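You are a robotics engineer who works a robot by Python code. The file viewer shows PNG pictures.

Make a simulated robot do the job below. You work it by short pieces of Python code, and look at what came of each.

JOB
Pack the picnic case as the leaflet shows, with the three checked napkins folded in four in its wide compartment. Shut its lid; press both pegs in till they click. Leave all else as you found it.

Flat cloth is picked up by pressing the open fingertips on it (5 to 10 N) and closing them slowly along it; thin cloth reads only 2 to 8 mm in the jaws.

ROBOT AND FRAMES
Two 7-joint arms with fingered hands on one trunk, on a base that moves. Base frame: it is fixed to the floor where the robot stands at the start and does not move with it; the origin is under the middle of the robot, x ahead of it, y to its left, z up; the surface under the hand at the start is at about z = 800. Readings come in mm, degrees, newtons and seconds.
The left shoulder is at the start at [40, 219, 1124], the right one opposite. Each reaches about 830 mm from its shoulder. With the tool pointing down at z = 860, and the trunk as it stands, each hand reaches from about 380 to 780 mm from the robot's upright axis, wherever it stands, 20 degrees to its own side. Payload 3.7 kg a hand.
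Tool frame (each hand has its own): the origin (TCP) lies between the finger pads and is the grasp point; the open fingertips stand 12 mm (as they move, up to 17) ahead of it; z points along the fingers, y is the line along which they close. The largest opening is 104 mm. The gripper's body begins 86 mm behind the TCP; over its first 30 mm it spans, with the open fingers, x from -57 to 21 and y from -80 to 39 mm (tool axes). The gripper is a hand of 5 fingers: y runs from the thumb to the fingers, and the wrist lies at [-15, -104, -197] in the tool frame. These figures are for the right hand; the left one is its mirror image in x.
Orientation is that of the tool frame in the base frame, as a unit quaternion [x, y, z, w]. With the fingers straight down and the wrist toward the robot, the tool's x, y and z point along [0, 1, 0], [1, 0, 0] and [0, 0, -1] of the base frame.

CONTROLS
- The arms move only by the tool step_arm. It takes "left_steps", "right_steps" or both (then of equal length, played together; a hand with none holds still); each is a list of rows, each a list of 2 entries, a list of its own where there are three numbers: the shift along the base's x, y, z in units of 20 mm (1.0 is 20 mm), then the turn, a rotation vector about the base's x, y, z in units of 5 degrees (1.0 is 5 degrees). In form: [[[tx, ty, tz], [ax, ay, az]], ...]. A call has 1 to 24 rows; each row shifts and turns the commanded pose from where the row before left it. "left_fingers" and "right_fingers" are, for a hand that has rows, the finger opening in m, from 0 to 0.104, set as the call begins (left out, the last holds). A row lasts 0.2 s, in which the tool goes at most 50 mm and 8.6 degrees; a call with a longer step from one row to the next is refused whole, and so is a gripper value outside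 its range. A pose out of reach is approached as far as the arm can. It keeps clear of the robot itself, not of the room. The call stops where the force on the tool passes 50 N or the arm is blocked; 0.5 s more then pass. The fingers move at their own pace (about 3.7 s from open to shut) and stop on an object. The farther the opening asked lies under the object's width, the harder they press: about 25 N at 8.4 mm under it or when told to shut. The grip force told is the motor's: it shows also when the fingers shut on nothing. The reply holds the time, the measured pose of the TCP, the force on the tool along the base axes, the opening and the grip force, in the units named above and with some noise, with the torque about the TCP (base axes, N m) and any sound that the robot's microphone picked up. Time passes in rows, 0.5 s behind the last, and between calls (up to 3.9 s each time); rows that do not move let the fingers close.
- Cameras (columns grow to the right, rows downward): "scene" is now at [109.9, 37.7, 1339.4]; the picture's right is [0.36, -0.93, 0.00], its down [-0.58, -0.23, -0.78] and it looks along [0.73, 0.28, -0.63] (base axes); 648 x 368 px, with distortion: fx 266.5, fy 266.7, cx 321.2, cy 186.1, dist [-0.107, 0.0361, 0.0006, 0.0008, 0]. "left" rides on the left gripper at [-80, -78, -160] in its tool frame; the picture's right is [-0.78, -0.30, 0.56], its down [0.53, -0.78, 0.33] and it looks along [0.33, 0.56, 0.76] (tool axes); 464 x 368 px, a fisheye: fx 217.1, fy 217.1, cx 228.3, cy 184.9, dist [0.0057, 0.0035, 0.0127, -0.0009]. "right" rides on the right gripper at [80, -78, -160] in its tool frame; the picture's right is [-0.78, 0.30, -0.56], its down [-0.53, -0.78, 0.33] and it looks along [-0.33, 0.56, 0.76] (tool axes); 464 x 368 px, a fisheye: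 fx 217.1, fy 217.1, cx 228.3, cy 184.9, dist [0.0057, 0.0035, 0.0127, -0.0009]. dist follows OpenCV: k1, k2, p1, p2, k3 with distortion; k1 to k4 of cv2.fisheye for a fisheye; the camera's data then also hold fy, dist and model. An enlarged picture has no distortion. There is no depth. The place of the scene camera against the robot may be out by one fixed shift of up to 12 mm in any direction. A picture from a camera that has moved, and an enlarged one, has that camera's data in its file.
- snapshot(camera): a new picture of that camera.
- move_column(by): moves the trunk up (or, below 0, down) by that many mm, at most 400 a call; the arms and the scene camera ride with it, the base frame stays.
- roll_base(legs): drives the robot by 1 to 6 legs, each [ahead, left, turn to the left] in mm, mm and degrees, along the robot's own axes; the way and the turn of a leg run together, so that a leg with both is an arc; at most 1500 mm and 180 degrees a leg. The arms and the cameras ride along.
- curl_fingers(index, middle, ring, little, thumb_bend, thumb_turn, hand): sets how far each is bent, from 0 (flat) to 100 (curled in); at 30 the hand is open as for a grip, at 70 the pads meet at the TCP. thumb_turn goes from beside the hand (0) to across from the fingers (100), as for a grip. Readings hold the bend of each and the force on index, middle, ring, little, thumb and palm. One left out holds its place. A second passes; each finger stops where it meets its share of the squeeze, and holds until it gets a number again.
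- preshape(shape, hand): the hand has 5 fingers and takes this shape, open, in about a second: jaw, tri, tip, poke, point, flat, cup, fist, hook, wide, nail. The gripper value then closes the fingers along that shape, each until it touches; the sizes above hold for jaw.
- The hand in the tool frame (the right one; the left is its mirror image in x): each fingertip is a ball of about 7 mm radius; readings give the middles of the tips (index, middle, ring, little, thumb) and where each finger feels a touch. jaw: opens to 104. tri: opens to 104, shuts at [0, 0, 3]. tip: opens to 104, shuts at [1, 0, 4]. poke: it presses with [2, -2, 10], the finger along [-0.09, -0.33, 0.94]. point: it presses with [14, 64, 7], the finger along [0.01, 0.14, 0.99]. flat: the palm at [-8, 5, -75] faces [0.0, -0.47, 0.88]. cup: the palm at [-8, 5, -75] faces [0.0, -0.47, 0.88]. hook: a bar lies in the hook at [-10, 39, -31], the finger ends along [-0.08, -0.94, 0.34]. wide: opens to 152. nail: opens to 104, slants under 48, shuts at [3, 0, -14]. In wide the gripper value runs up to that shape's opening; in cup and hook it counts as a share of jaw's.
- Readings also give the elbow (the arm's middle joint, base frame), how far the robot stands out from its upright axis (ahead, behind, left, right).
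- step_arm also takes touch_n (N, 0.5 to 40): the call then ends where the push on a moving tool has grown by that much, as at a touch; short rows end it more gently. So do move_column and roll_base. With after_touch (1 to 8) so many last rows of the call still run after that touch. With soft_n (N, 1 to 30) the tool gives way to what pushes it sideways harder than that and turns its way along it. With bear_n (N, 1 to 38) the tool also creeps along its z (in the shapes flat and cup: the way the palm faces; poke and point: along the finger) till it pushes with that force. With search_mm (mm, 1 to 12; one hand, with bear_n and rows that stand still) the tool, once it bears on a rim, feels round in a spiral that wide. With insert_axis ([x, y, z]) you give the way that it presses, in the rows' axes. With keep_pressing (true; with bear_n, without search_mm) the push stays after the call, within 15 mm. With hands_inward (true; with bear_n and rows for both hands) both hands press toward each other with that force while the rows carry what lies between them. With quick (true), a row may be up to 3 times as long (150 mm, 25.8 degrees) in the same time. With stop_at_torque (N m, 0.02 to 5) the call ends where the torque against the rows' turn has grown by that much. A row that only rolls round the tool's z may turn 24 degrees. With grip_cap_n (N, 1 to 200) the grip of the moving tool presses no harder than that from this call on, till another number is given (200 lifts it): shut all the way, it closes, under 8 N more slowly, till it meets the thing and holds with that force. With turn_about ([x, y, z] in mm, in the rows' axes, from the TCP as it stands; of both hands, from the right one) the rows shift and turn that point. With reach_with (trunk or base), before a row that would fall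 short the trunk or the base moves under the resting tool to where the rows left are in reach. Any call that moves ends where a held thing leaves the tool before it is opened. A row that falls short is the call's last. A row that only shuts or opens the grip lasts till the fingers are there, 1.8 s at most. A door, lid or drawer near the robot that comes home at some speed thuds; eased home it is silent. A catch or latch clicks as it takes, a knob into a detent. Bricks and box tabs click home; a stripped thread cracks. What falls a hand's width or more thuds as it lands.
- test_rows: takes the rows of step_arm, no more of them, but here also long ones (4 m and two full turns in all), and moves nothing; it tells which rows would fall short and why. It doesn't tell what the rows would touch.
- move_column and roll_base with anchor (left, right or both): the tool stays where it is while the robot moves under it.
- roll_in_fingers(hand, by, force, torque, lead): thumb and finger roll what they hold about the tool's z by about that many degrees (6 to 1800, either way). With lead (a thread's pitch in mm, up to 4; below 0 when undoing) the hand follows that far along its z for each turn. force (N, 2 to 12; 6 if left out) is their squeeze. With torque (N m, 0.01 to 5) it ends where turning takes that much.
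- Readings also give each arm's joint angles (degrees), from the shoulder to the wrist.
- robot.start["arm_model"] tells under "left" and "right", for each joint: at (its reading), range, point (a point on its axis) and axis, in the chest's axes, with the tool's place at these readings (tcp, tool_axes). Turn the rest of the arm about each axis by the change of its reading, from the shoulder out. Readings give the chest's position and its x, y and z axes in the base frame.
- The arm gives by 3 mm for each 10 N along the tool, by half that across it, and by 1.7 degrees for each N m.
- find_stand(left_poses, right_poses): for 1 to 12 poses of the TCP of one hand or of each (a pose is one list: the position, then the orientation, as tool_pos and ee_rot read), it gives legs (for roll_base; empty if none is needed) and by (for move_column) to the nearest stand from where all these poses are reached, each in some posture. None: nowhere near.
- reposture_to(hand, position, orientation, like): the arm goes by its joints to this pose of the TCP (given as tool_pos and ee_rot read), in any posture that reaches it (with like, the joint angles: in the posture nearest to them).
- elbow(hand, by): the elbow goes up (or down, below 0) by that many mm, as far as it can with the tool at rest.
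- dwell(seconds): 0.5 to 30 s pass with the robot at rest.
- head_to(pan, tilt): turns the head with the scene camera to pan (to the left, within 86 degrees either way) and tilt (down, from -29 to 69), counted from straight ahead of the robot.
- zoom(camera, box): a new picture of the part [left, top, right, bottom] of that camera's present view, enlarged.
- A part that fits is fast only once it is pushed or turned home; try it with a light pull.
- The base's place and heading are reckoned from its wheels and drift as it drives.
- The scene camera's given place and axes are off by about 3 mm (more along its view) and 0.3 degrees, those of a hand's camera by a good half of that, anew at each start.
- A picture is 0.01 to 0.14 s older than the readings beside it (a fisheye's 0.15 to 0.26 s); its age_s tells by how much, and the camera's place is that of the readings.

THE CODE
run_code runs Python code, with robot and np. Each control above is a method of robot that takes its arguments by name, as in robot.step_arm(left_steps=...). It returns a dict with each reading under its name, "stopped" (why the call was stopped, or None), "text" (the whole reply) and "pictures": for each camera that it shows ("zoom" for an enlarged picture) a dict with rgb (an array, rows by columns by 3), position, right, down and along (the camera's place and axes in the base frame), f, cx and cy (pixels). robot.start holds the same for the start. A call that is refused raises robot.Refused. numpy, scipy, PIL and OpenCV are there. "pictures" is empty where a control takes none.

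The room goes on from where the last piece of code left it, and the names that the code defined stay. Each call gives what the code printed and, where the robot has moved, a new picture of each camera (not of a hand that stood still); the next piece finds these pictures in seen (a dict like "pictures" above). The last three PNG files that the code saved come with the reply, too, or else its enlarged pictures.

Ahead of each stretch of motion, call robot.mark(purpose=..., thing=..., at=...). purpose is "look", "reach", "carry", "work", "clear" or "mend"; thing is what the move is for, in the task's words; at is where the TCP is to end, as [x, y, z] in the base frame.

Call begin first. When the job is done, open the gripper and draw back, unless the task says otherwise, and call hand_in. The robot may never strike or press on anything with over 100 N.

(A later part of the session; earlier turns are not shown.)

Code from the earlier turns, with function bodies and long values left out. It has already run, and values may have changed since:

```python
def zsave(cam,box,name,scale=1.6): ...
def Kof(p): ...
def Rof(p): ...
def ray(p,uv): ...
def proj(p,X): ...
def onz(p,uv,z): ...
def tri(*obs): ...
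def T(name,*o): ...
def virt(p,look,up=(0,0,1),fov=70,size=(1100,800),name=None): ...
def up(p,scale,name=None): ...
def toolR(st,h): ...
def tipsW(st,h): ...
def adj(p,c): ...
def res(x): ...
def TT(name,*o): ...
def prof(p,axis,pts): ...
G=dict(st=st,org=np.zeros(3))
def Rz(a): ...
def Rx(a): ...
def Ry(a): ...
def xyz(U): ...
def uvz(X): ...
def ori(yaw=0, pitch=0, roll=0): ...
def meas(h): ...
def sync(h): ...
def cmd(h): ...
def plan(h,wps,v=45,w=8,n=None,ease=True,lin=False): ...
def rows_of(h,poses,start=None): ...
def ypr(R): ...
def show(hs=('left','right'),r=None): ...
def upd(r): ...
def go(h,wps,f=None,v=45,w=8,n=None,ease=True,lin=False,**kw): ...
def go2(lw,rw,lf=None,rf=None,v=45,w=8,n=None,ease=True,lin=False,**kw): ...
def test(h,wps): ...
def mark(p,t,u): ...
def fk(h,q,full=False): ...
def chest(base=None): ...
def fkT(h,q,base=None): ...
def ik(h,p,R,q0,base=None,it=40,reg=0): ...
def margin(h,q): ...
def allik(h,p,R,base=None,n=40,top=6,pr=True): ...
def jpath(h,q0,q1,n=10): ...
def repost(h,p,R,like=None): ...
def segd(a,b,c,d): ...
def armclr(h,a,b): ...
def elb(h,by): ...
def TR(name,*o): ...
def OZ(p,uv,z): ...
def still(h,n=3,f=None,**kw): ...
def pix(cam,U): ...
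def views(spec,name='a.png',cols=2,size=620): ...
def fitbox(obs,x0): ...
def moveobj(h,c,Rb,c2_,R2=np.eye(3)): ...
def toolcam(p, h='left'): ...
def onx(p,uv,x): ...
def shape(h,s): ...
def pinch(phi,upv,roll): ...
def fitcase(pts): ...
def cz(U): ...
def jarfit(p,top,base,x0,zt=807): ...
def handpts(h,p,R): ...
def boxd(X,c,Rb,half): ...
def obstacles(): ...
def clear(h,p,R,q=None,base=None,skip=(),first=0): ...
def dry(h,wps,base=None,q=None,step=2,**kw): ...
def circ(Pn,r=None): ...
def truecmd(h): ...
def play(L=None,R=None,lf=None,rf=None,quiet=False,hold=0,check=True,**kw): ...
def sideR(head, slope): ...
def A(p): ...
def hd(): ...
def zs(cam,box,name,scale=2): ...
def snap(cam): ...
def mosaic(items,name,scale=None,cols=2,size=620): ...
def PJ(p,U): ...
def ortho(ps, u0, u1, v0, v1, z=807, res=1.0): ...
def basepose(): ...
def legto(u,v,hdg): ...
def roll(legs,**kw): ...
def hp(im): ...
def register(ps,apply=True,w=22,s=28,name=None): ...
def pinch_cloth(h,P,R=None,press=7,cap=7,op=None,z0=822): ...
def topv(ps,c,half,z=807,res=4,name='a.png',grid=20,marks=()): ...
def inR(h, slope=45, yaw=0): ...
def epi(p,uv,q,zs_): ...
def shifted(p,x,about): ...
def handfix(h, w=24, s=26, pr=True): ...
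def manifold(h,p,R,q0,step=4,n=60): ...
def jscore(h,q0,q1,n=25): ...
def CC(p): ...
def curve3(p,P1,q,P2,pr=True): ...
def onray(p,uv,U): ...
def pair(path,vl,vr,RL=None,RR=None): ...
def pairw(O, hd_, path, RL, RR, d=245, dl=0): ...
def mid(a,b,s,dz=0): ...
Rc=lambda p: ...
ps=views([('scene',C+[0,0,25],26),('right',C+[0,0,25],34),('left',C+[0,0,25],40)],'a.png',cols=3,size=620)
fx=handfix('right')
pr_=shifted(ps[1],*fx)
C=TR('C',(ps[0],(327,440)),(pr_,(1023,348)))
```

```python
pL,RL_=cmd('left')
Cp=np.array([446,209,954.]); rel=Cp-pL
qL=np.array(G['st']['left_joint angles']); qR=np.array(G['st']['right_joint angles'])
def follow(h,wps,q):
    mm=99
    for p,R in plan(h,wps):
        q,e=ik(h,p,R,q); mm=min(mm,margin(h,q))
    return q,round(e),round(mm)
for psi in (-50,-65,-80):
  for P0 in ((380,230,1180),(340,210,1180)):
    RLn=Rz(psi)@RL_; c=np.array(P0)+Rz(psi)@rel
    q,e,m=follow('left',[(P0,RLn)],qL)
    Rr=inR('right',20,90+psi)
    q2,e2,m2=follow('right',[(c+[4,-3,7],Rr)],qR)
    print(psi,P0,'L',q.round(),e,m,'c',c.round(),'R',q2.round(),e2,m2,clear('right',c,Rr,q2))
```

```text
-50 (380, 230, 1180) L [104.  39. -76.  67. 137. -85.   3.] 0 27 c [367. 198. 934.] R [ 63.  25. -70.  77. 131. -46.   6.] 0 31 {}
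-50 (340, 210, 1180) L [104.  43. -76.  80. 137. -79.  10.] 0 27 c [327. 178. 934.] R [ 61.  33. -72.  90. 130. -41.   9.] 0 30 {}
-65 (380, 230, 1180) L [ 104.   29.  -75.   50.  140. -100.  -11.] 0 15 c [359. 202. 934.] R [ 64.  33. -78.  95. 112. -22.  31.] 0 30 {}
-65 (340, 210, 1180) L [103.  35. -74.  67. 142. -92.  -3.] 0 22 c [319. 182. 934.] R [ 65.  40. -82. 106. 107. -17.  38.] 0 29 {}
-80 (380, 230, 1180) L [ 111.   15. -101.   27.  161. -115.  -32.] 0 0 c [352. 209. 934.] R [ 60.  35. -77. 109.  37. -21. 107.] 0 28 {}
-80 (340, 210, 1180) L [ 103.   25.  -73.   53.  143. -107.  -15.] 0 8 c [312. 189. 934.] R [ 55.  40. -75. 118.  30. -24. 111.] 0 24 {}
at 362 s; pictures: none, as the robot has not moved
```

```python
psi=-60;P0=np.array([350,220,1180.]); c=P0+Rz(psi)@rel; Rr=inR('right',20,30)
pre=c+[4,-3,7]-Rr[:,2]*65; print(c,pre)
mark('reach','green napkin: its lowest corner',pre)
go2([(P0,Rz(psi)@RL_)],[(pre,Rr)],v=25,w=6,hold=4)
fx=handfix('right')
ps=views([('scene',c+[0,0,15],34),('right',c+[0,0,15],55),('scene',c+[0,0,120],95)],'a.png',cols=3,size=620)
```

```text
[331.2 190.6 934. ] [365.7 134.7 963.2]
L [ 350.8  220.2 1179.7] ypr [-59.4  -0.6 -42.3] d [ 0.8  0.2 -0.3] F [ 1.2 -0.2 -1.3] Tq [-0.1, 0.17, -0.13] op 0.0 grip 13.2 [0.0, 0.1, 0.0, 0.0, 0.0, 0.1] elb [ 187.  508. 1191.] q [104, 37, -75, 68, 140, -90, 0]
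R [365.5 135.  963.1] ypr [29.6 -0.2 69.8] d [-0.1  0.2 -0.1] F [ 0.3 -0.1  1.5] Tq [-0.23, -0.02, 0.07] op 24.1 grip 0.0 [0.1, 0.0, 0.0, 0.0, 0.1, 0.1] elb [ 166. -296. 1012.] q [63, 40, -70, 94, 127, -36, 17]
right marks 9 shift [-6.1  3.3 -5.5] turn [-0.4  0.7  0. ] res [ 0.6  0.7  0.5 10.7  1.4  0.8  0.7  4.6 18.5]
at 365 s; pictures: scene, right, left, a.png
```

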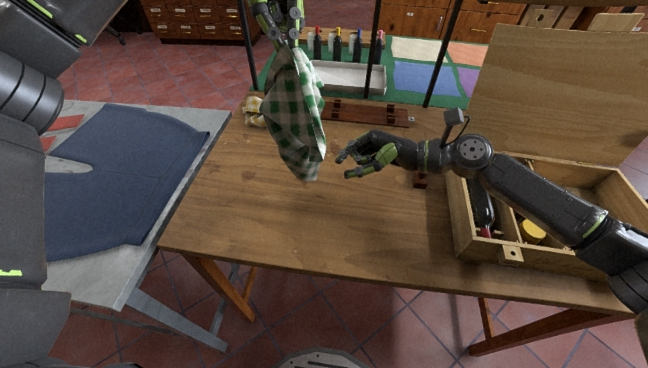

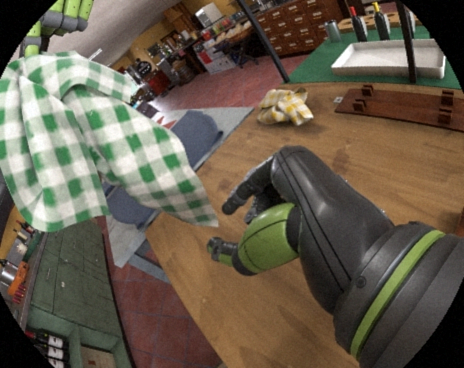

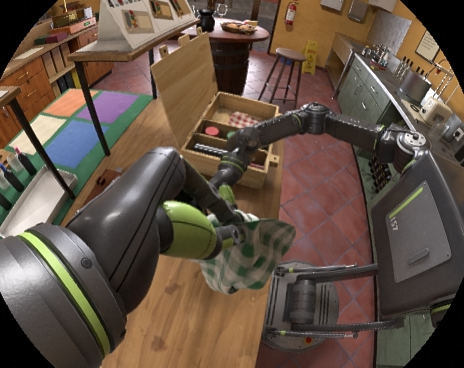

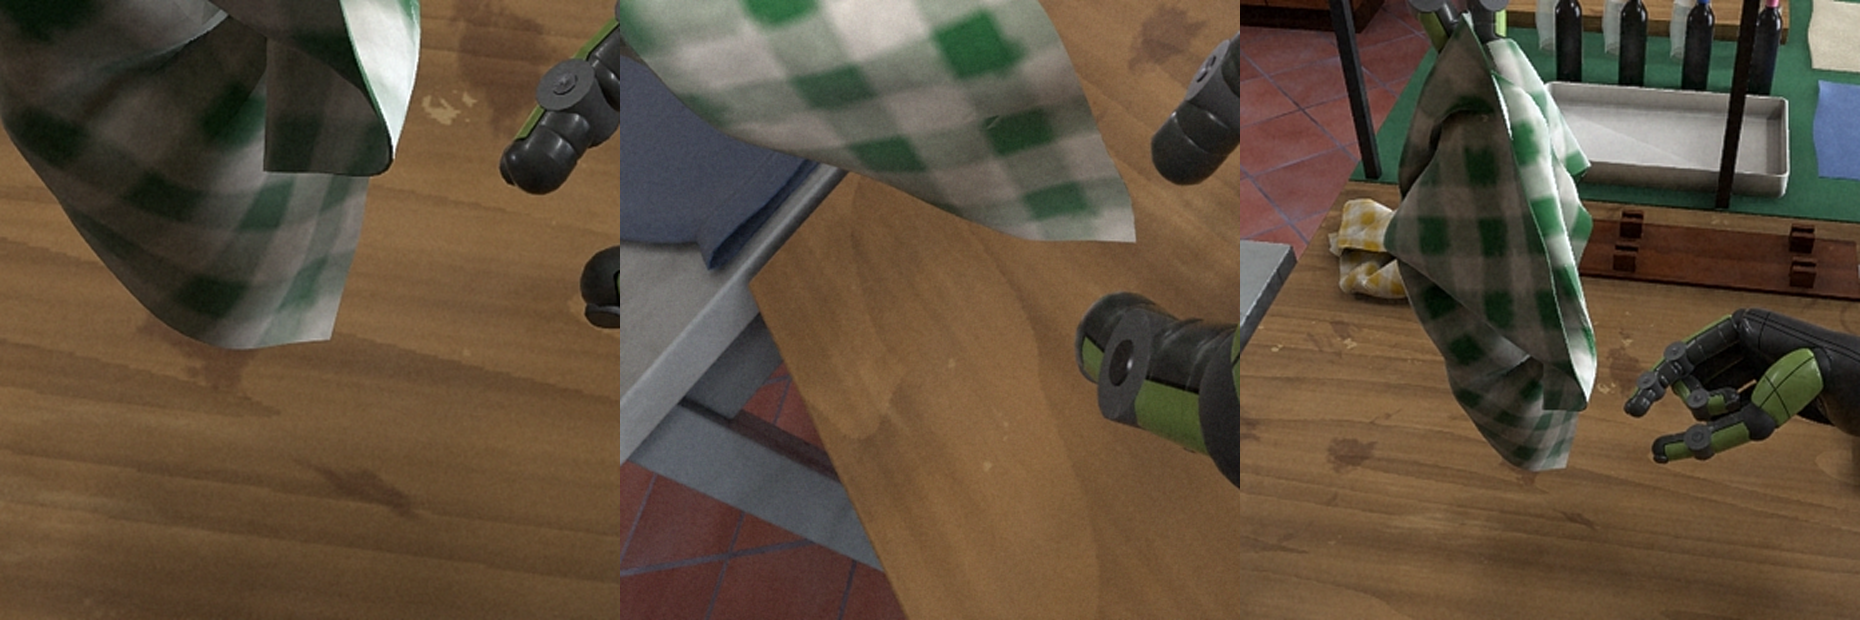

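```python
ps=views([('scene',c+[0,0,15],34),('right',c+[0,0,15],55)],'a.png',cols=2,size=620)
pr_=shifted(ps[1],*fx)
```

```text
at 365 s; pictures: a.png
```

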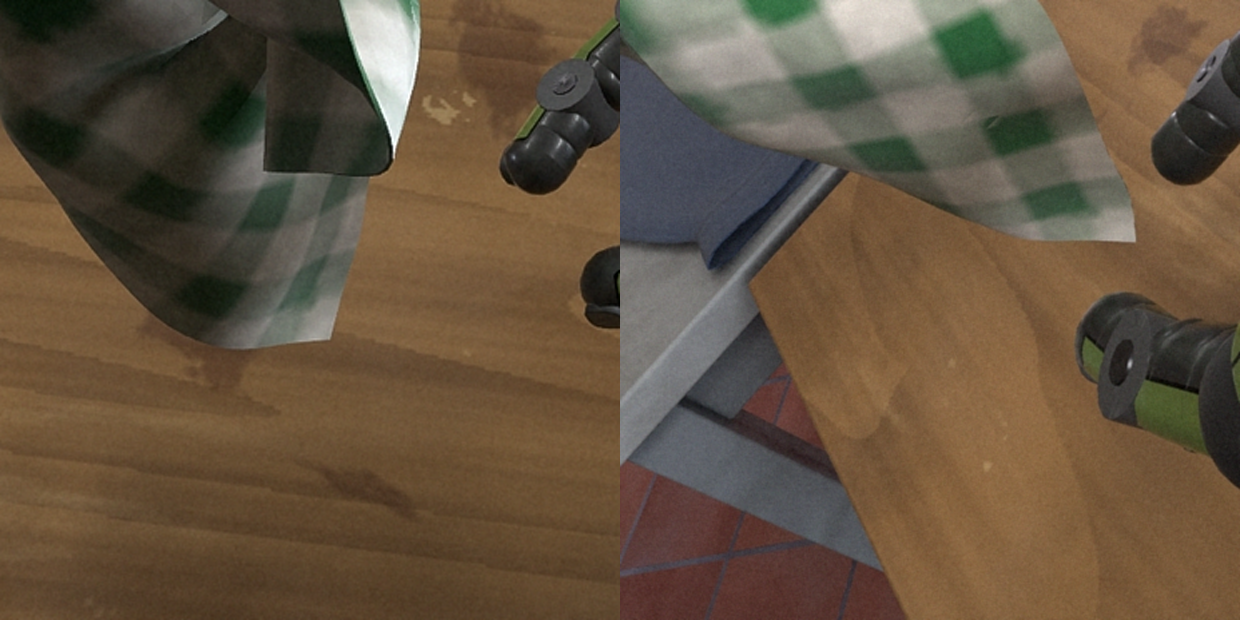

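```python
C=TR('C',(ps[0],(331,340)),(pr_,(1135,242)))
print('edge1'); E1=curve3(pr_,[(1133,205),(1110,150),(1088,100),(1065,50)],ps[0],[(331,340),(345,290),(360,240),(368,178),(380,100)])
print('edge2'); E2=curve3(pr_,[(1085,241),(1030,239),(960,215),(880,180)],ps[0],[(331,340),(290,344),(240,349),(200,340),(160,318),(115,275),(70,215),(20,150)])
TR('sq1',(ps[0],(305,290)),(pr_,(1060,199)))
TR('sq2',(ps[0],(210,297)),(pr_,(885,153)))
TR('sq3',(ps[0],(268,208)),(pr_,(975,42)))
print('told idx',meas('right')[0]+meas('right')[1]@np.array(G['st']['right_fingertips'][0]))
TR('idx',(ps[0],(540,165)),(pr_,(1185,153)))
```

```text
C [355.6 190.6 913.7] [0.1 0.1]
edge1
   (1133, 205) [361.9 188.4 923.7] 0.0 
   (1110, 150) [367.5 185.1 942.2] 0.1 
   (1088, 100) [372.1 183.9 956.7] 0.1 
   (1065, 50) [376.  182.8 970. ] 0.6 end
edge2
   (1085, 241) [347.8 197.6 920.1] 0.0 
   (1030, 239) [339.4 207.  926.3] 0.0 
   (960, 215) [332.6 219.2 938.6] 0.0 
   (880, 180) [326.8 227.9 957.2] 0.1 
sq1 [351.3 195.6 935.3] [0.7 0.7]
sq2 [329.3 212.7 963.2] [7.2 7.2]
sq3 [359.1 206.4 965.4] [11. 11.]
told idx [380.2 147.7 962.1]
idx [374.5 147.8 956.6] [0.1 0.1]
at 365 s; pictures: none, as the robot has not moved
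```

```python
Rr=inR('right',20,40); tg=np.array([357,196.5,939.5])
mark('reach','green napkin: pinch its lowest corner',tg)
go('right',[(tg-Rr[:,2]*40,Rr),(tg,Rr)],v=14,w=5)
still('right',6,f=0,grip_cap_n=13)
print(G['st']['right_fingertips'])
ps=views([('scene',tg,30),('right',tg,40)],'a.png',cols=2,size=620)
```

```text
R [356.9 197.4 939.3] ypr [38.9 -0.9 69.8] d [-0.1  0.9 -0.2] F [-0.3 -0.3  1.2] Tq [-0.18, -0.06, -0.02] op 24.1 grip 0.1 [0.1, 0.0, 0.1, 0.1, 0.0, 0.1] elb [ 196. -232.  990.] q [62, 27, -70, 82, 127, -44, 10]
R [357.2 197.1 939.5] ypr [38.8 -0.8 69.8] d [0.2 0.6 0. ] F [-0.3 -0.2  1.3] Tq [-0.2, -0.07, 0.0] op 0.0 grip 12.9 [0.0, 0.0, 0.0, 0.1, 0.1, 0.0] elb [ 196. -232.  990.] q [62, 27, -70, 82, 127, -44, 10]
[[2.2, 3.1, 4.0], [-8.3, -2.7, -56.1], [-25.1, -6.5, -63.6], [-36.3, -7.3, -69.2], [-1.0, -6.6, 2.5]]
at 369 s; pictures: scene, right, a.png
```

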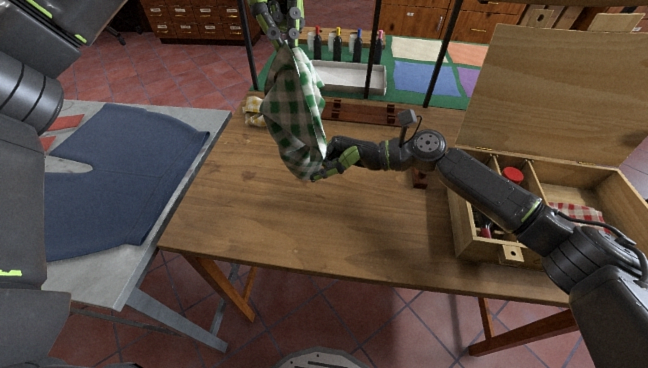

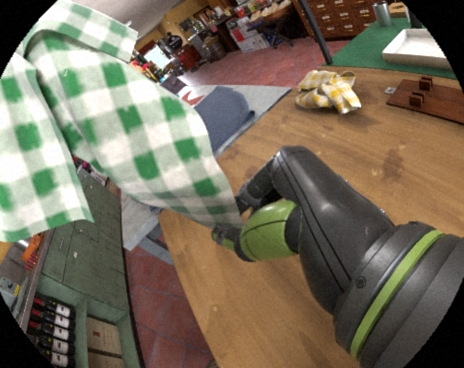

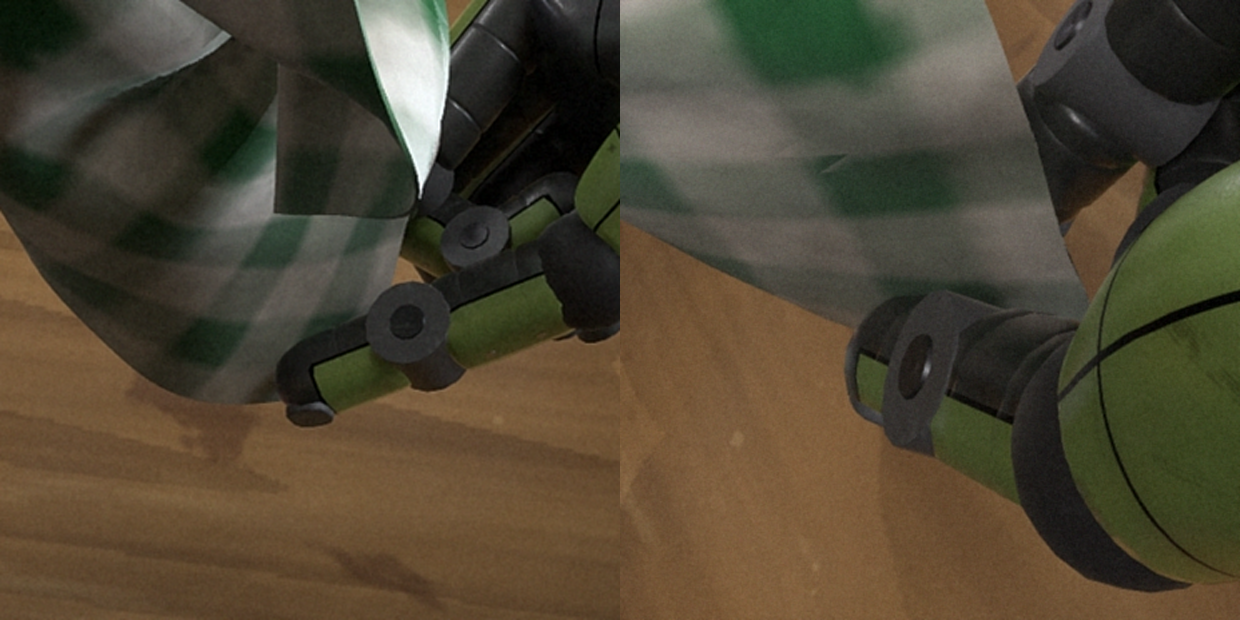

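```python
lw=[((370,280,1150),inR('left',45,-40)),((390,310,1080),inR('left',40,-15))]
rw=[((385,130,1010),inR('right',35,28)),((410,100,1135),inR('right',55,12))]
rw2=[((420,95,1240),inR('right',58,5))]; lw2=[((390,370,1010),inR('left',25,0))]
test('left',lw+lw2);test('right',rw+rw2)
dry('left',lw+lw2,step=4);dry('right',rw+rw2,step=4)
a=plan('left',lw,30,7,14);b=plan('right',rw,30,7,14); print([round(np.linalg.norm(x[0]-y[0])) for x,y in zip(a,b)])
```

```text
left every row is in reach
left fingertips at the last pose, as now bent (base frame): [[232.0, 489.0, 1010.0], [203.0, 544.0, 1026.0], [197.0, 555.0, 1014.0], [193.0, 565.0, 1006.0], [219.0, 486.0, 1007.0]]
right every row is in reach
right fingertips at the last pose, as now bent (base frame): [[354.0, 252.0, 1238.0], [366.0, 213.0, 1283.0], [370.0, 194.0, 1281.0], [376.0, 184.0, 1280.0], [346.0, 244.0, 1237.0]]
[ 354.  233. 1176.] e 0 m 24 {}
[ 384.  296. 1116.] e 0 m 31 {}
[ 390.  361. 1019.] e 0 m 22 {}
[ 390.  370. 1010.] e 0 m 17 {}
[363. 182. 951.] e 0 m 39 {}
[ 400.  110. 1072.] e 0 m 45 {}
[ 419.   95. 1225.] e 0 m 48 {}
[ 420.   95. 1240.] e 0 m 46 {}
[237, 230, 222, 217, 212, 206, 201, 198, 198, 200, 204, 210, 215, 218]
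at 369 s; pictures: scene
```

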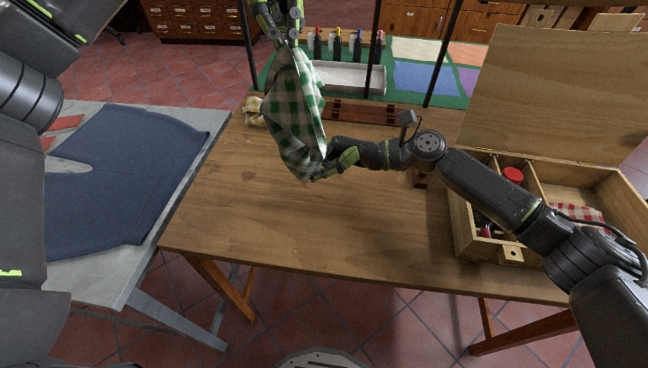

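```python
mark('work','green napkin: raise the held corner',(410,100,1135))
go2(lw,rw,v=26,w=7)
ps=views([('scene',(400,200,1030),100),('right',(410,110,1120),60),('left',(400,200,1050),110)],'a.png',cols=3,size=620)
```

```text
L [ 390.6  309.3 1079.9] ypr [-14.7  -0.8 -50. ] d [ 0.6 -0.7 -0.1] F [ 0.9  0.1 -1. ] Tq [-0.12, 0.05, -0.11] op 0.0 grip 13.4 [0.0, 0.0, 0.0, 0.1, 0.1, 0.0] elb [  73.  617. 1135.] q [93, 67, -80, 97, 126, -53, 24]
R [ 409.4  100.1 1134.6] ypr [12.   0.2 34.8] d [-0.6  0.1 -0.4] F [-0.6 -0.4  0.6] Tq [-0.05, -0.05, -0.01] op 0.0 grip 13.4 [0.1, 0.1, 0.0, 0.1, 0.0, 0.1] elb [ 181. -286. 1214.] q [110, 38, -86, 98, 96, -56, 65]
at 373 s; pictures: scene, right, left, a.png
```

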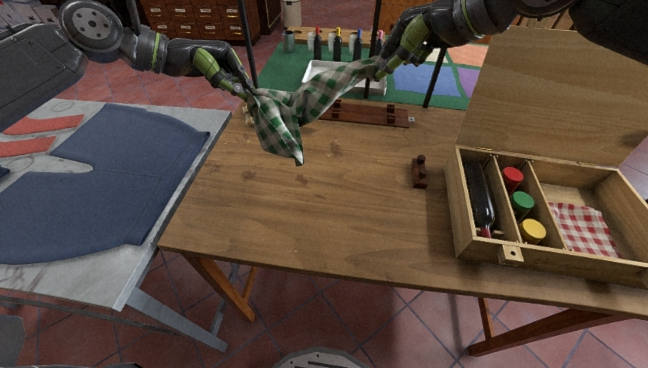

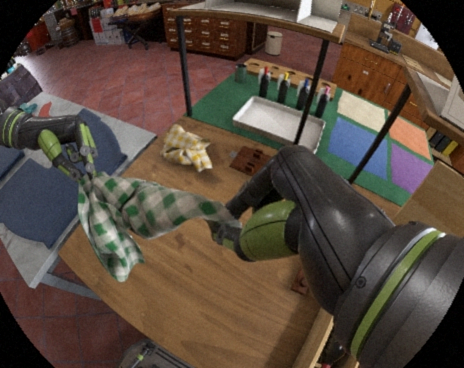

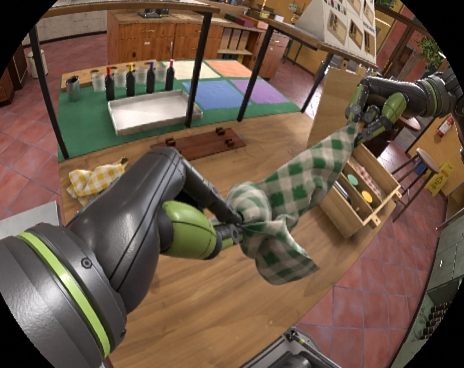

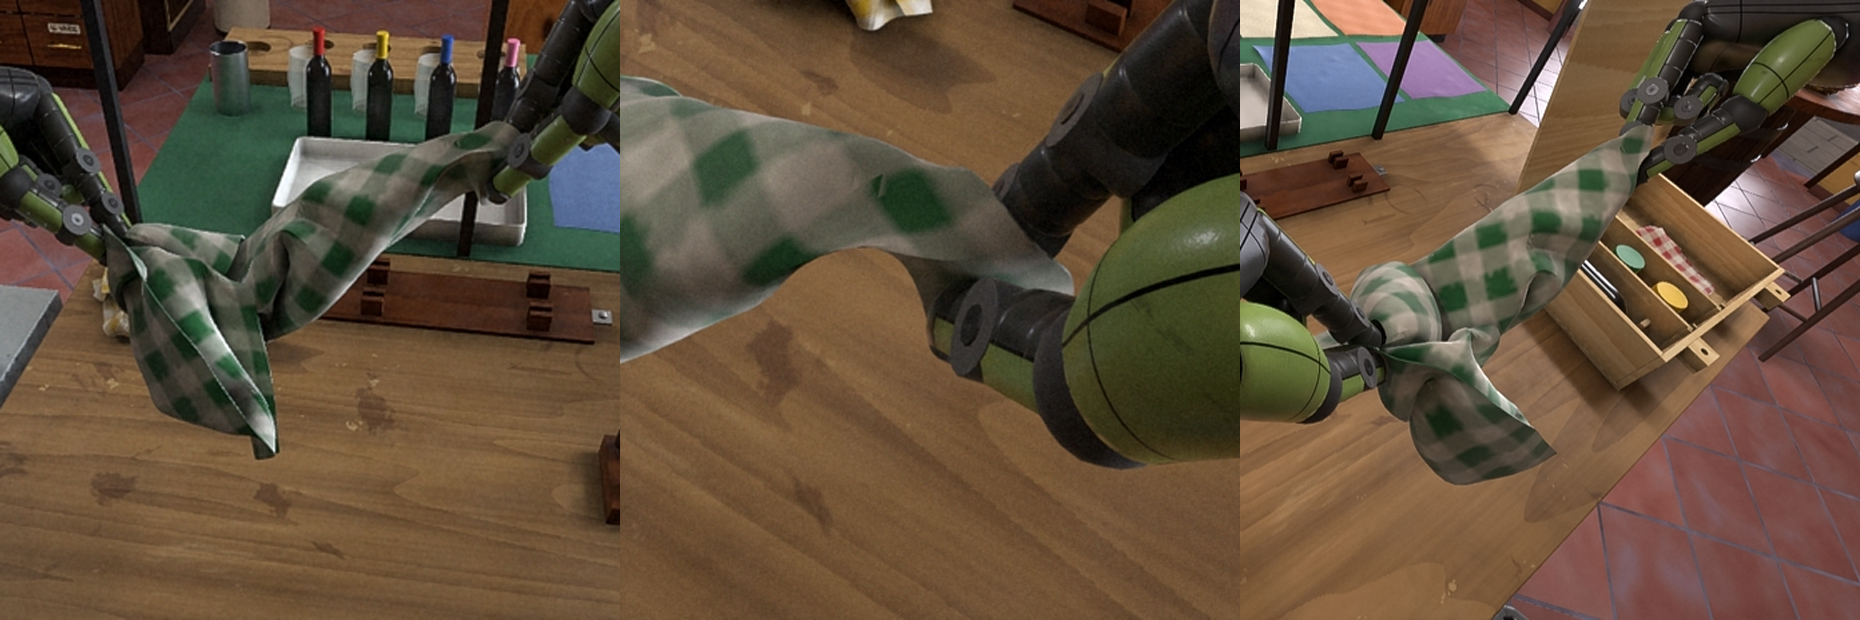

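```python
mark('work','green napkin: hang it from the held corner',(420,130,1240))
go2([((395,280,1070),inR('left',36,-10))],[((420,130,1240),inR('right',58,5))],v=28,w=7,quiet=True)
still('left',3,f=30,quiet=True)
go('left',[((395,320,1065),inR('left',32,-5)),((400,385,1020),inR('left',25,0))],v=22,w=6,f=24,hold=3)
show()
ps=views([('scene',(420,130,1030),105),('right',(420,130,1050),90),('left',(420,130,1020),130)],'a.png',cols=3,size=620)
```

```text
L [ 400.3  384.8 1020.2] ypr [  1.2  -1.5 -64.9] d [ 0.3 -0.2  0.2] F [ 0.5  0.  -1.1] Tq [-0.14, -0.04, -0.06] op 24.5 grip 0.0 [0.1, 0.1, 0.1, 0.1, 0.0, 0.0] elb [  11.  638. 1104.] q [74, 78, -76, 97, 144, -37, 10]
L [ 400.3  384.8 1020.2] ypr [  1.2  -1.5 -64.9] d [ 0.3 -0.2  0.2] F [ 0.5  0.  -1.1] Tq [-0.14, -0.04, -0.06] op 24.5 grip 0.0 [0.1, 0.1, 0.1, 0.1, 0.0, 0.0] elb [  11.  638. 1104.] q [74, 78, -76, 97, 144, -37, 10]
R [ 419.2  130.5 1239.8] ypr [ 4.8 -0.1 31.9] d [-0.8  0.5 -0.2] F [-0.6 -0.2  0.4] Tq [-0.04, -0.06, -0.02] op 0.0 grip 12.8 [0.1, 0.1, 0.1, 0.0, 0.1, 0.1] elb [ 184. -226. 1280.] q [122, 26, -84, 81, 99, -68, 69]
at 378 s; pictures: scene, right, left, a.png
```

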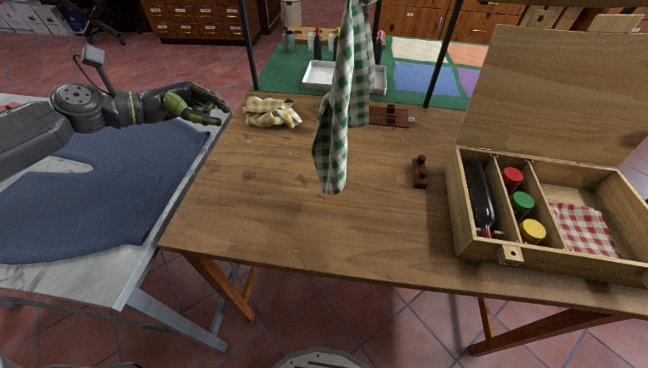

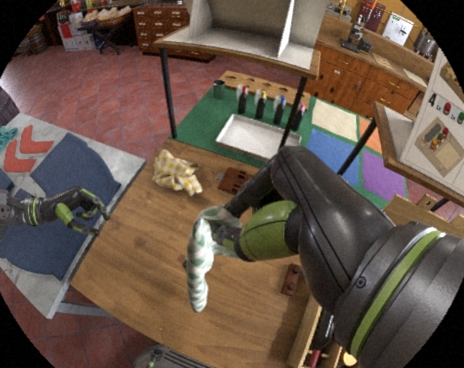

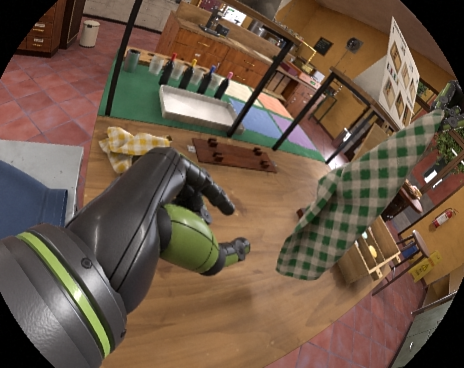

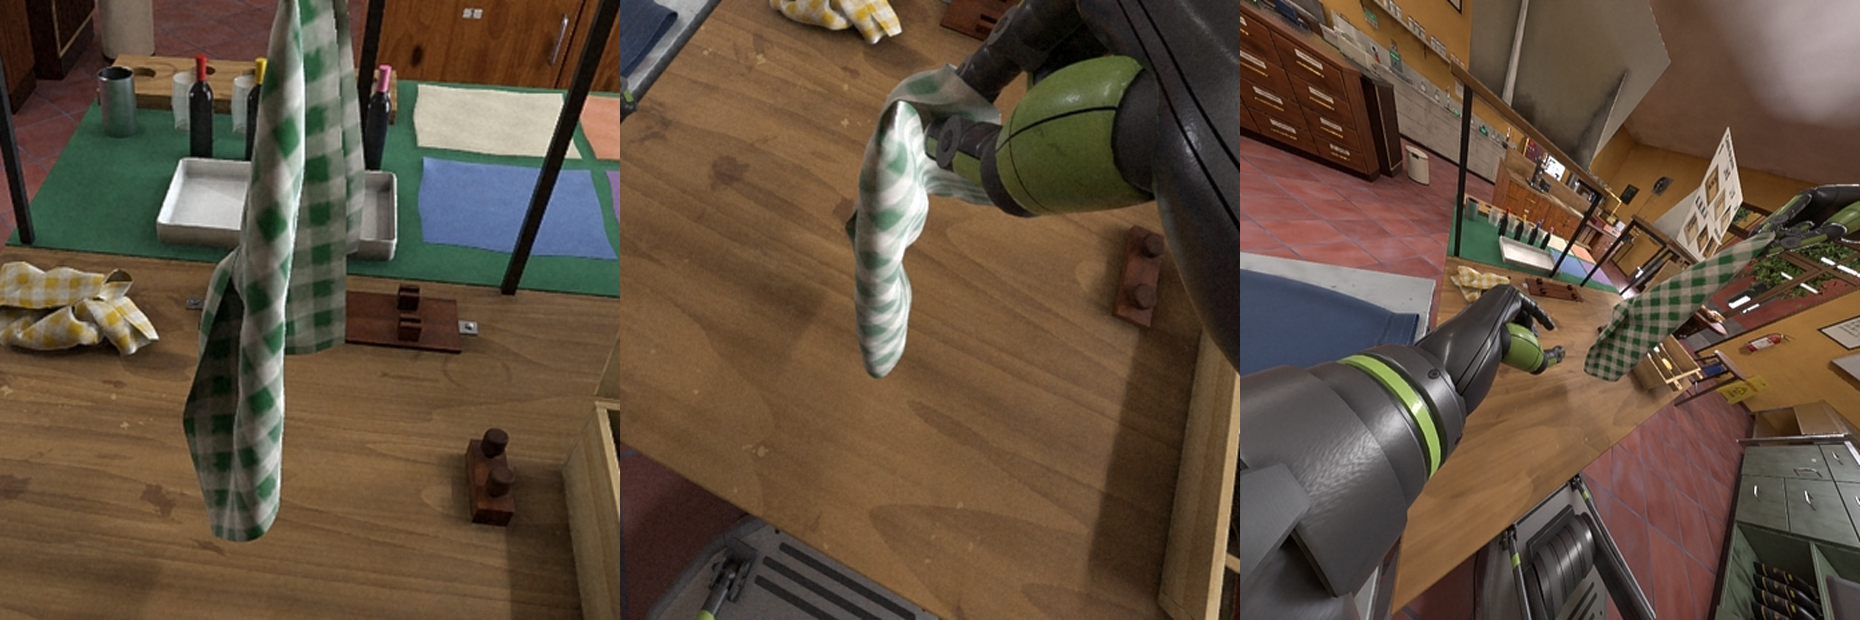

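```python
ps=views([('scene',(420,120,980),55),('left',(420,120,990),62),('scene',(420,120,1150),55),('left',(420,120,1150),62)],'a.png',cols=2,size=860)
```

```text
at 380 s; pictures: a.png
```

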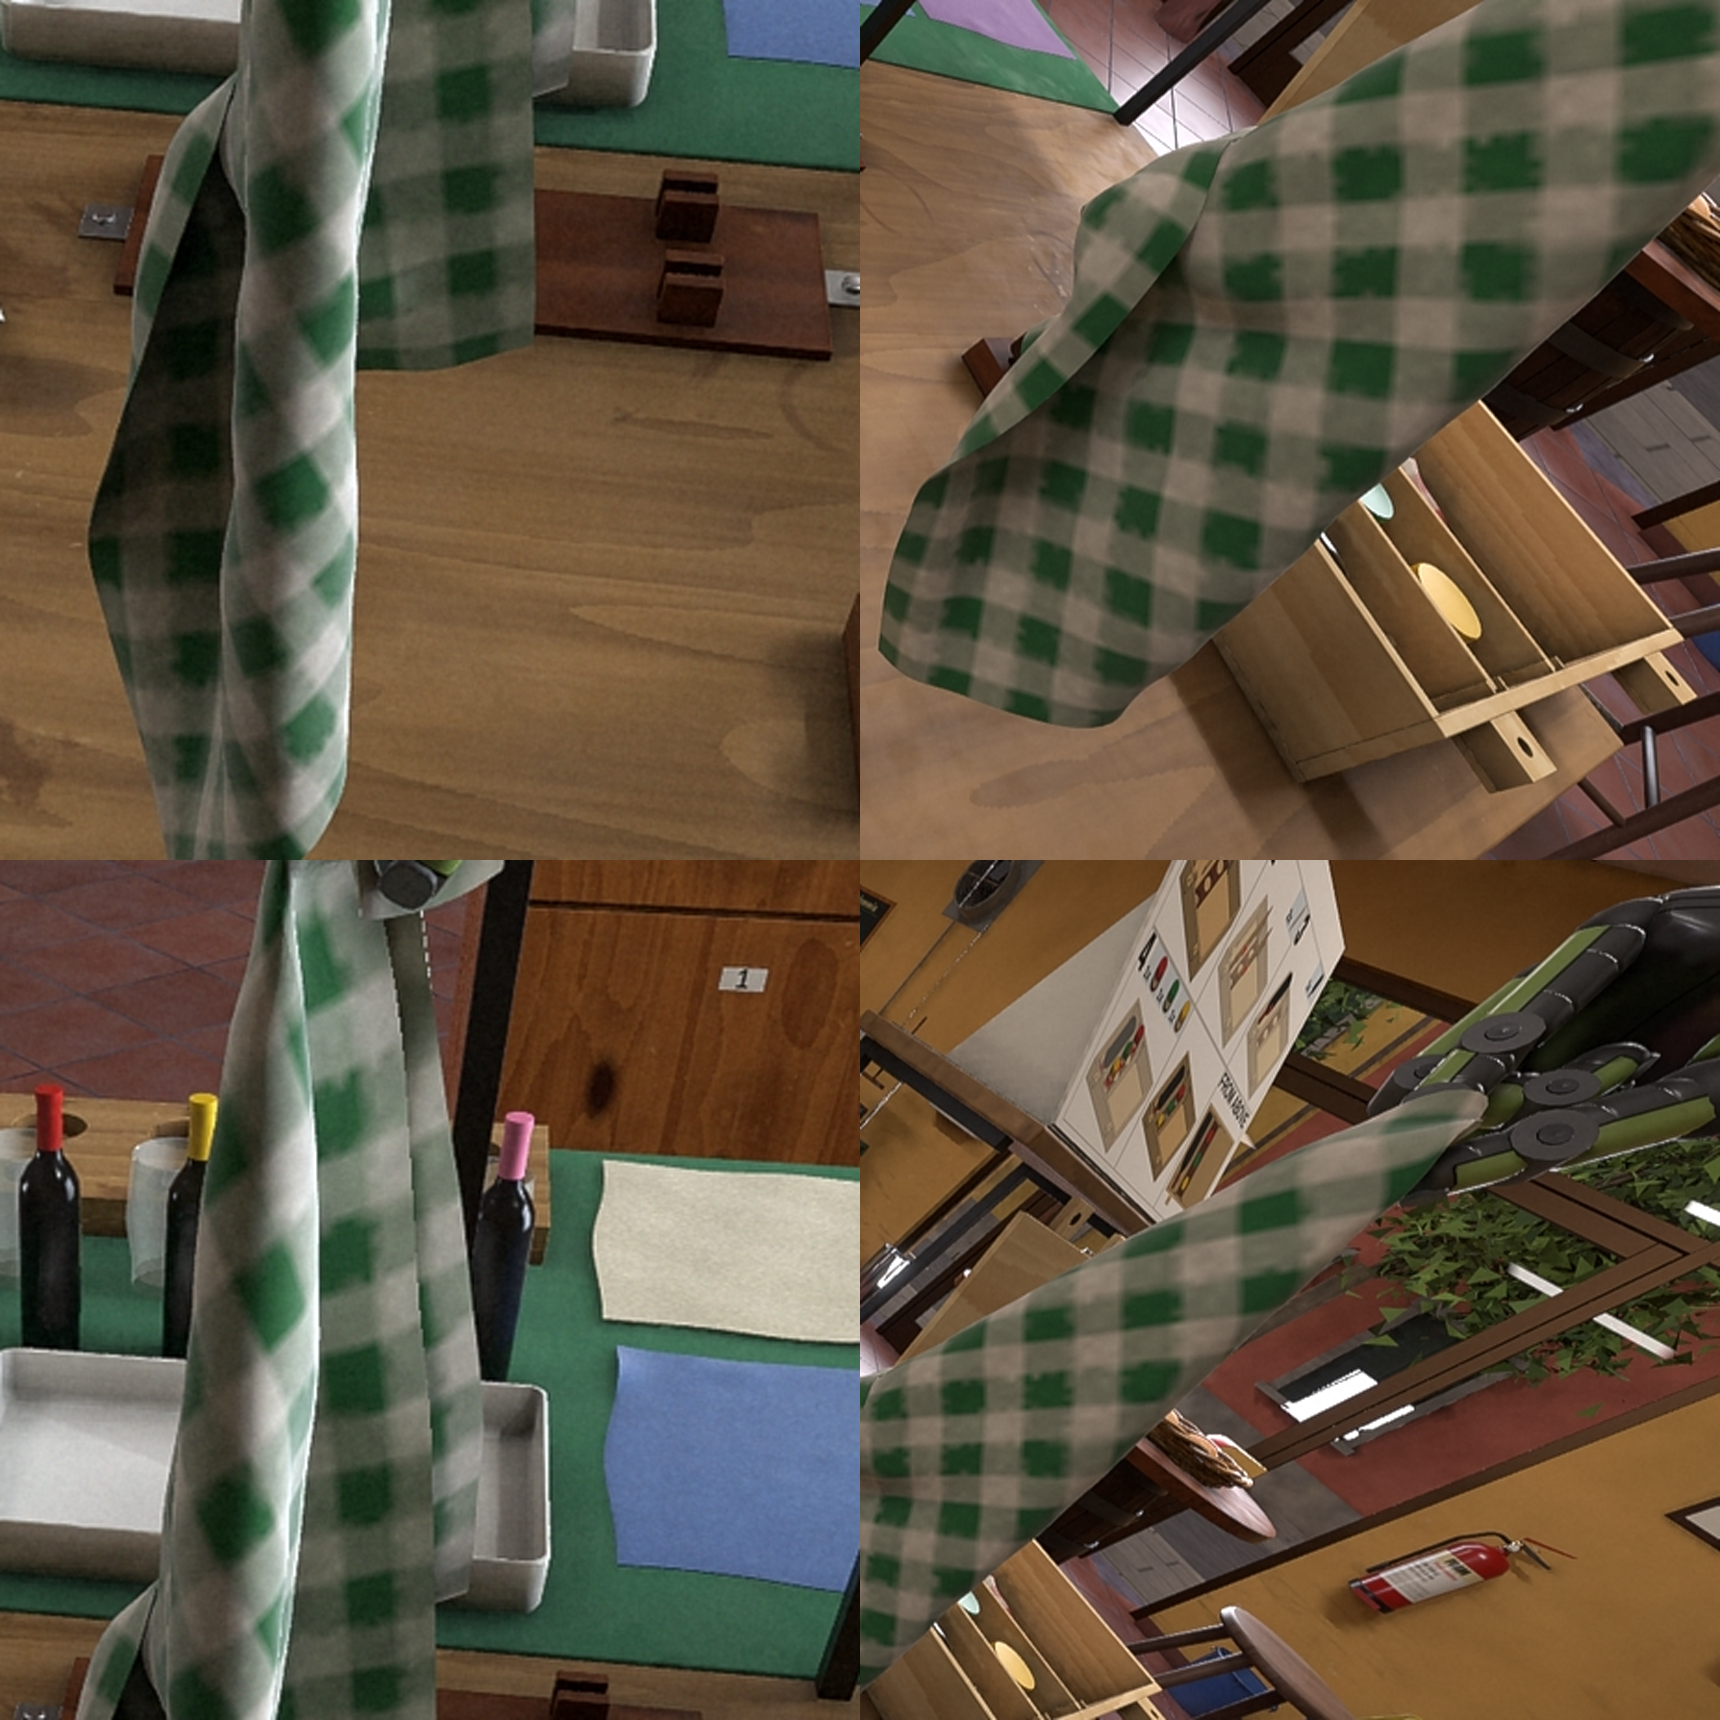

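```python
for z in (940,955,970): print(OZ(ps[0],(533,345),z),OZ(ps[0],(360,370),z-5))
p2=views([('right',(450,80,1000),45),('scene',(420,120,1060),90)],'a.png',cols=2,size=800)
pR,RR_=cmd('right'); qR=np.array(G['st']['right_joint angles']); qL=np.array(G['st']['left_joint angles'])
for P0 in ((420,130,1240),(340,100,1240),(300,20,1240),(400,250,1240)):
  for psi in (-120,-90,-60,60,90,120,150):
    wps=[(pR+(np.array(P0)-pR)*s,Rz(psi*s)@RR_) for s in (.33,.66,1)]
    q,e,m=follow('right',wps,qR); print(P0,psi,q.round(),e,m)
```

```text
[519.6  88.9 940. ] [505.8 140.1 935. ]
[499.3  90.4 955. ] [486.3 139.6 950. ]
[479.   91.9 970. ] [466.9 139.1 965. ]
(420, 130, 1240) -120 [ 139.  -23. -135.   34.  121. -115.  155.] 41 0
(420, 130, 1240) -90 [ 136.  -11. -106.   55.   94. -113.  146.] 0 2
(420, 130, 1240) -60 [ 137.    6. -100.   78.   89.  -95.  132.] 0 20
(420, 130, 1240) 60 [ 117.   -7.  -69.    2.  124. -106.  -23.] 7 0
(420, 130, 1240) 90 [115.  -5. -87.  27. 145. -86. -31.] 171 0
(420, 130, 1240) 120 [ 106.  -17. -126.   27.  164. -115.  -74.] 230 0
(420, 130, 1240) 150 [ 131.  -23. -145.   29.  164. -115. -113.] 230 0
(340, 100, 1240) -120 [ 155.  -23. -140.   55.  138. -115.  162.] 5 0
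(340, 100, 1240) -90 [ 146.   -1. -104.   80.  105. -114.  160.] 0 1
(340, 100, 1240) -60 [144.  15. -97.  97.  95. -99. 142.] 0 16
(340, 100, 1240) 60 [109.  21. -67.  62. 130. -92.   4.] 0 23
(340, 100, 1240) 90 [ 120.    2. -101.   25.  164. -115.  -36.] 12 0
(340, 100, 1240) 120 [ 122.   -8. -104.   40.  164. -115.  -58.] 142 0
(340, 100, 1240) 150 [ 129.   -5. -117.   36.  164. -115.  -89.] 112 0
(300, 20, 1240) -120 [ 161.   -5. -130.   81.  132. -113.  172.] 0 0
(300, 20, 1240) -90 [ 150.   15. -103.   99.  107. -115.  164.] 0 0
(300, 20, 1240) -60 [ 147.   30.  -95.  112.   97. -102.  141.] 0 13
(300, 20, 1240) 60 [109.  36. -65.  75. 134. -94.   6.] 0 21
(300, 20, 1240) 90 [ 110.   21.  -68.   54.  143. -115.  -19.] 0 0
(300, 20, 1240) 120 [ 124.   15. -101.   50.  164. -115.  -53.] 50 0
(300, 20, 1240) 150 [ 135.    6. -121.   54.  164. -115.  -91.] 97 0
(400, 250, 1240) -120 [ 136.  -23. -113.   32.  108. -115.  167.] 112 0
(400, 250, 1240) -90 [ 132.  -23.  -95.   38.   84. -115.  145.] 50 0
(400, 250, 1240) -60 [137. -16. -99.  56.  92. -97. 131.] 0 7
(400, 250, 1240) 60 [118. -12. -90.  12. 147. -92. -13.] 119 10
(400, 250, 1240) 90 [ 122.    1. -104.    3.  164.  -92.  -32.] 132 0
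(400, 250, 1240) 120 [ 118.  -19. -104.   27.  164. -114.  -58.] 188 0
(400, 250, 1240) 150 [ 130.  -23. -111.    7.  164. -115.  -84.] 167 0
at 380 s; pictures: a.png
```

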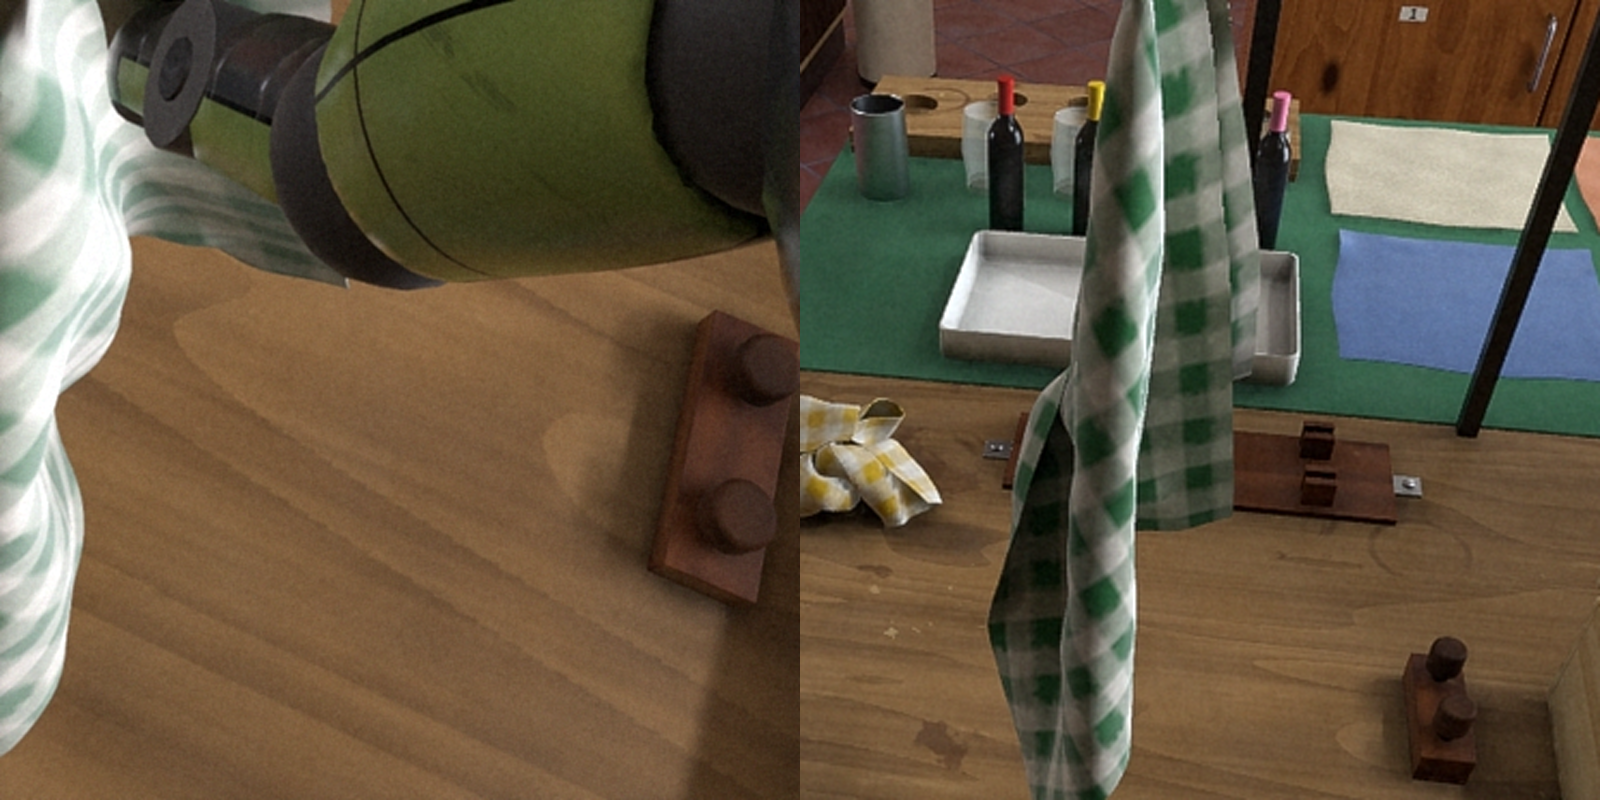

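```python
TR('D',(p2[1],(1232,520)),(p2[0],(348,289)))
for P0 in ((400,130,1228),(360,100,1228)):
  for sl in (80,95,110):
    for yw in (20,45,70,90):
      q,e,m=follow('right',[(P0,inR('right',sl,yw))],qR); print(P0,sl,yw,q.round(),e,m)
```

```text
D [468.2  92.6 976. ] [0.2 0.2]
(400, 130, 1228) 80 20 [125.  18. -86.  75. 101. -79.  46.] 0 36
(400, 130, 1228) 80 45 [119.  17. -78.  66. 110. -80.  16.] 0 35
(400, 130, 1228) 80 70 [115.  10. -72.  49. 118. -91. -15.] 0 24
(400, 130, 1228) 80 90 [ 116.   -2.  -69.   22.  121. -106.  -43.] 0 9
(400, 130, 1228) 95 20 [130.  12. -90.  73.  96. -85.  42.] 0 30
(400, 130, 1228) 95 45 [124.  16. -83.  71. 102. -80.  16.] 0 35
(400, 130, 1228) 95 70 [118.  15. -75.  63. 110. -83. -14.] 0 32
(400, 130, 1228) 95 90 [115.  10. -70.  51. 116. -92. -37.] 0 23
(400, 130, 1228) 110 20 [133.   5. -95.  71.  92. -89.  38.] 0 26
(400, 130, 1228) 110 45 [128.  14. -88.  77.  94. -80.  17.] 0 35
(400, 130, 1228) 110 70 [121.  18. -79.  76. 102. -77. -11.] 0 38
(400, 130, 1228) 110 90 [116.  18. -72.  70. 109. -80. -34.] 0 35
(360, 100, 1228) 80 20 [127.  26. -84.  87. 102. -80.  51.] 0 35
(360, 100, 1228) 80 45 [120.  26. -77.  79. 111. -81.  21.] 0 34
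(360, 100, 1228) 80 70 [114.  20. -71.  66. 120. -89.  -8.] 0 26
(360, 100, 1228) 80 90 [ 113.   13.  -67.   51.  124. -101.  -29.] 0 14
(360, 100, 1228) 95 20 [132.  20. -88.  85.  98. -87.  47.] 0 28
(360, 100, 1228) 95 45 [125.  24. -81.  84. 103. -82.  21.] 0 33
(360, 100, 1228) 95 70 [118.  23. -74.  77. 112. -84.  -7.] 0 31
(360, 100, 1228) 95 90 [114.  20. -68.  68. 118. -91. -29.] 0 24
(360, 100, 1228) 110 20 [136.  13. -93.  84.  94. -92.  44.] 0 23
(360, 100, 1228) 110 45 [130.  21. -86.  89.  96. -82.  22.] 0 33
(360, 100, 1228) 110 70 [123.  26. -78.  88. 103. -78.  -5.] 0 37
(360, 100, 1228) 110 90 [116.  26. -70.  83. 111. -80. -29.] 0 35
at 380 s; pictures: none, as the robot has not moved
```

```python
mark('work','green napkin: turn it to present a side corner',(385,120,1232))
go('right',[((385,120,1232),inR('right',100,68))],v=20,w=6,hold=4)
ps=views([('scene',(385,130,1010),85),('right',(385,130,1000),70),('left',(385,130,1020),85)],'a.png',cols=3,size=640)
```

```text
R [ 384.4  121.1 1231.7] ypr [ 67.8   0.1 -10.2] d [-0.6  1.1 -0.3] F [-1.  -0.8 -0.1] Tq [0.1, -0.13, -0.02] op 0.0 grip 13.2 [0.1, 0.0, 0.1, 0.0, 0.0, 0.1] elb [ 198. -191. 1281.] q [120, 19, -76, 73, 108, -81, -8]
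at 384 s; pictures: scene, right, a.png
```

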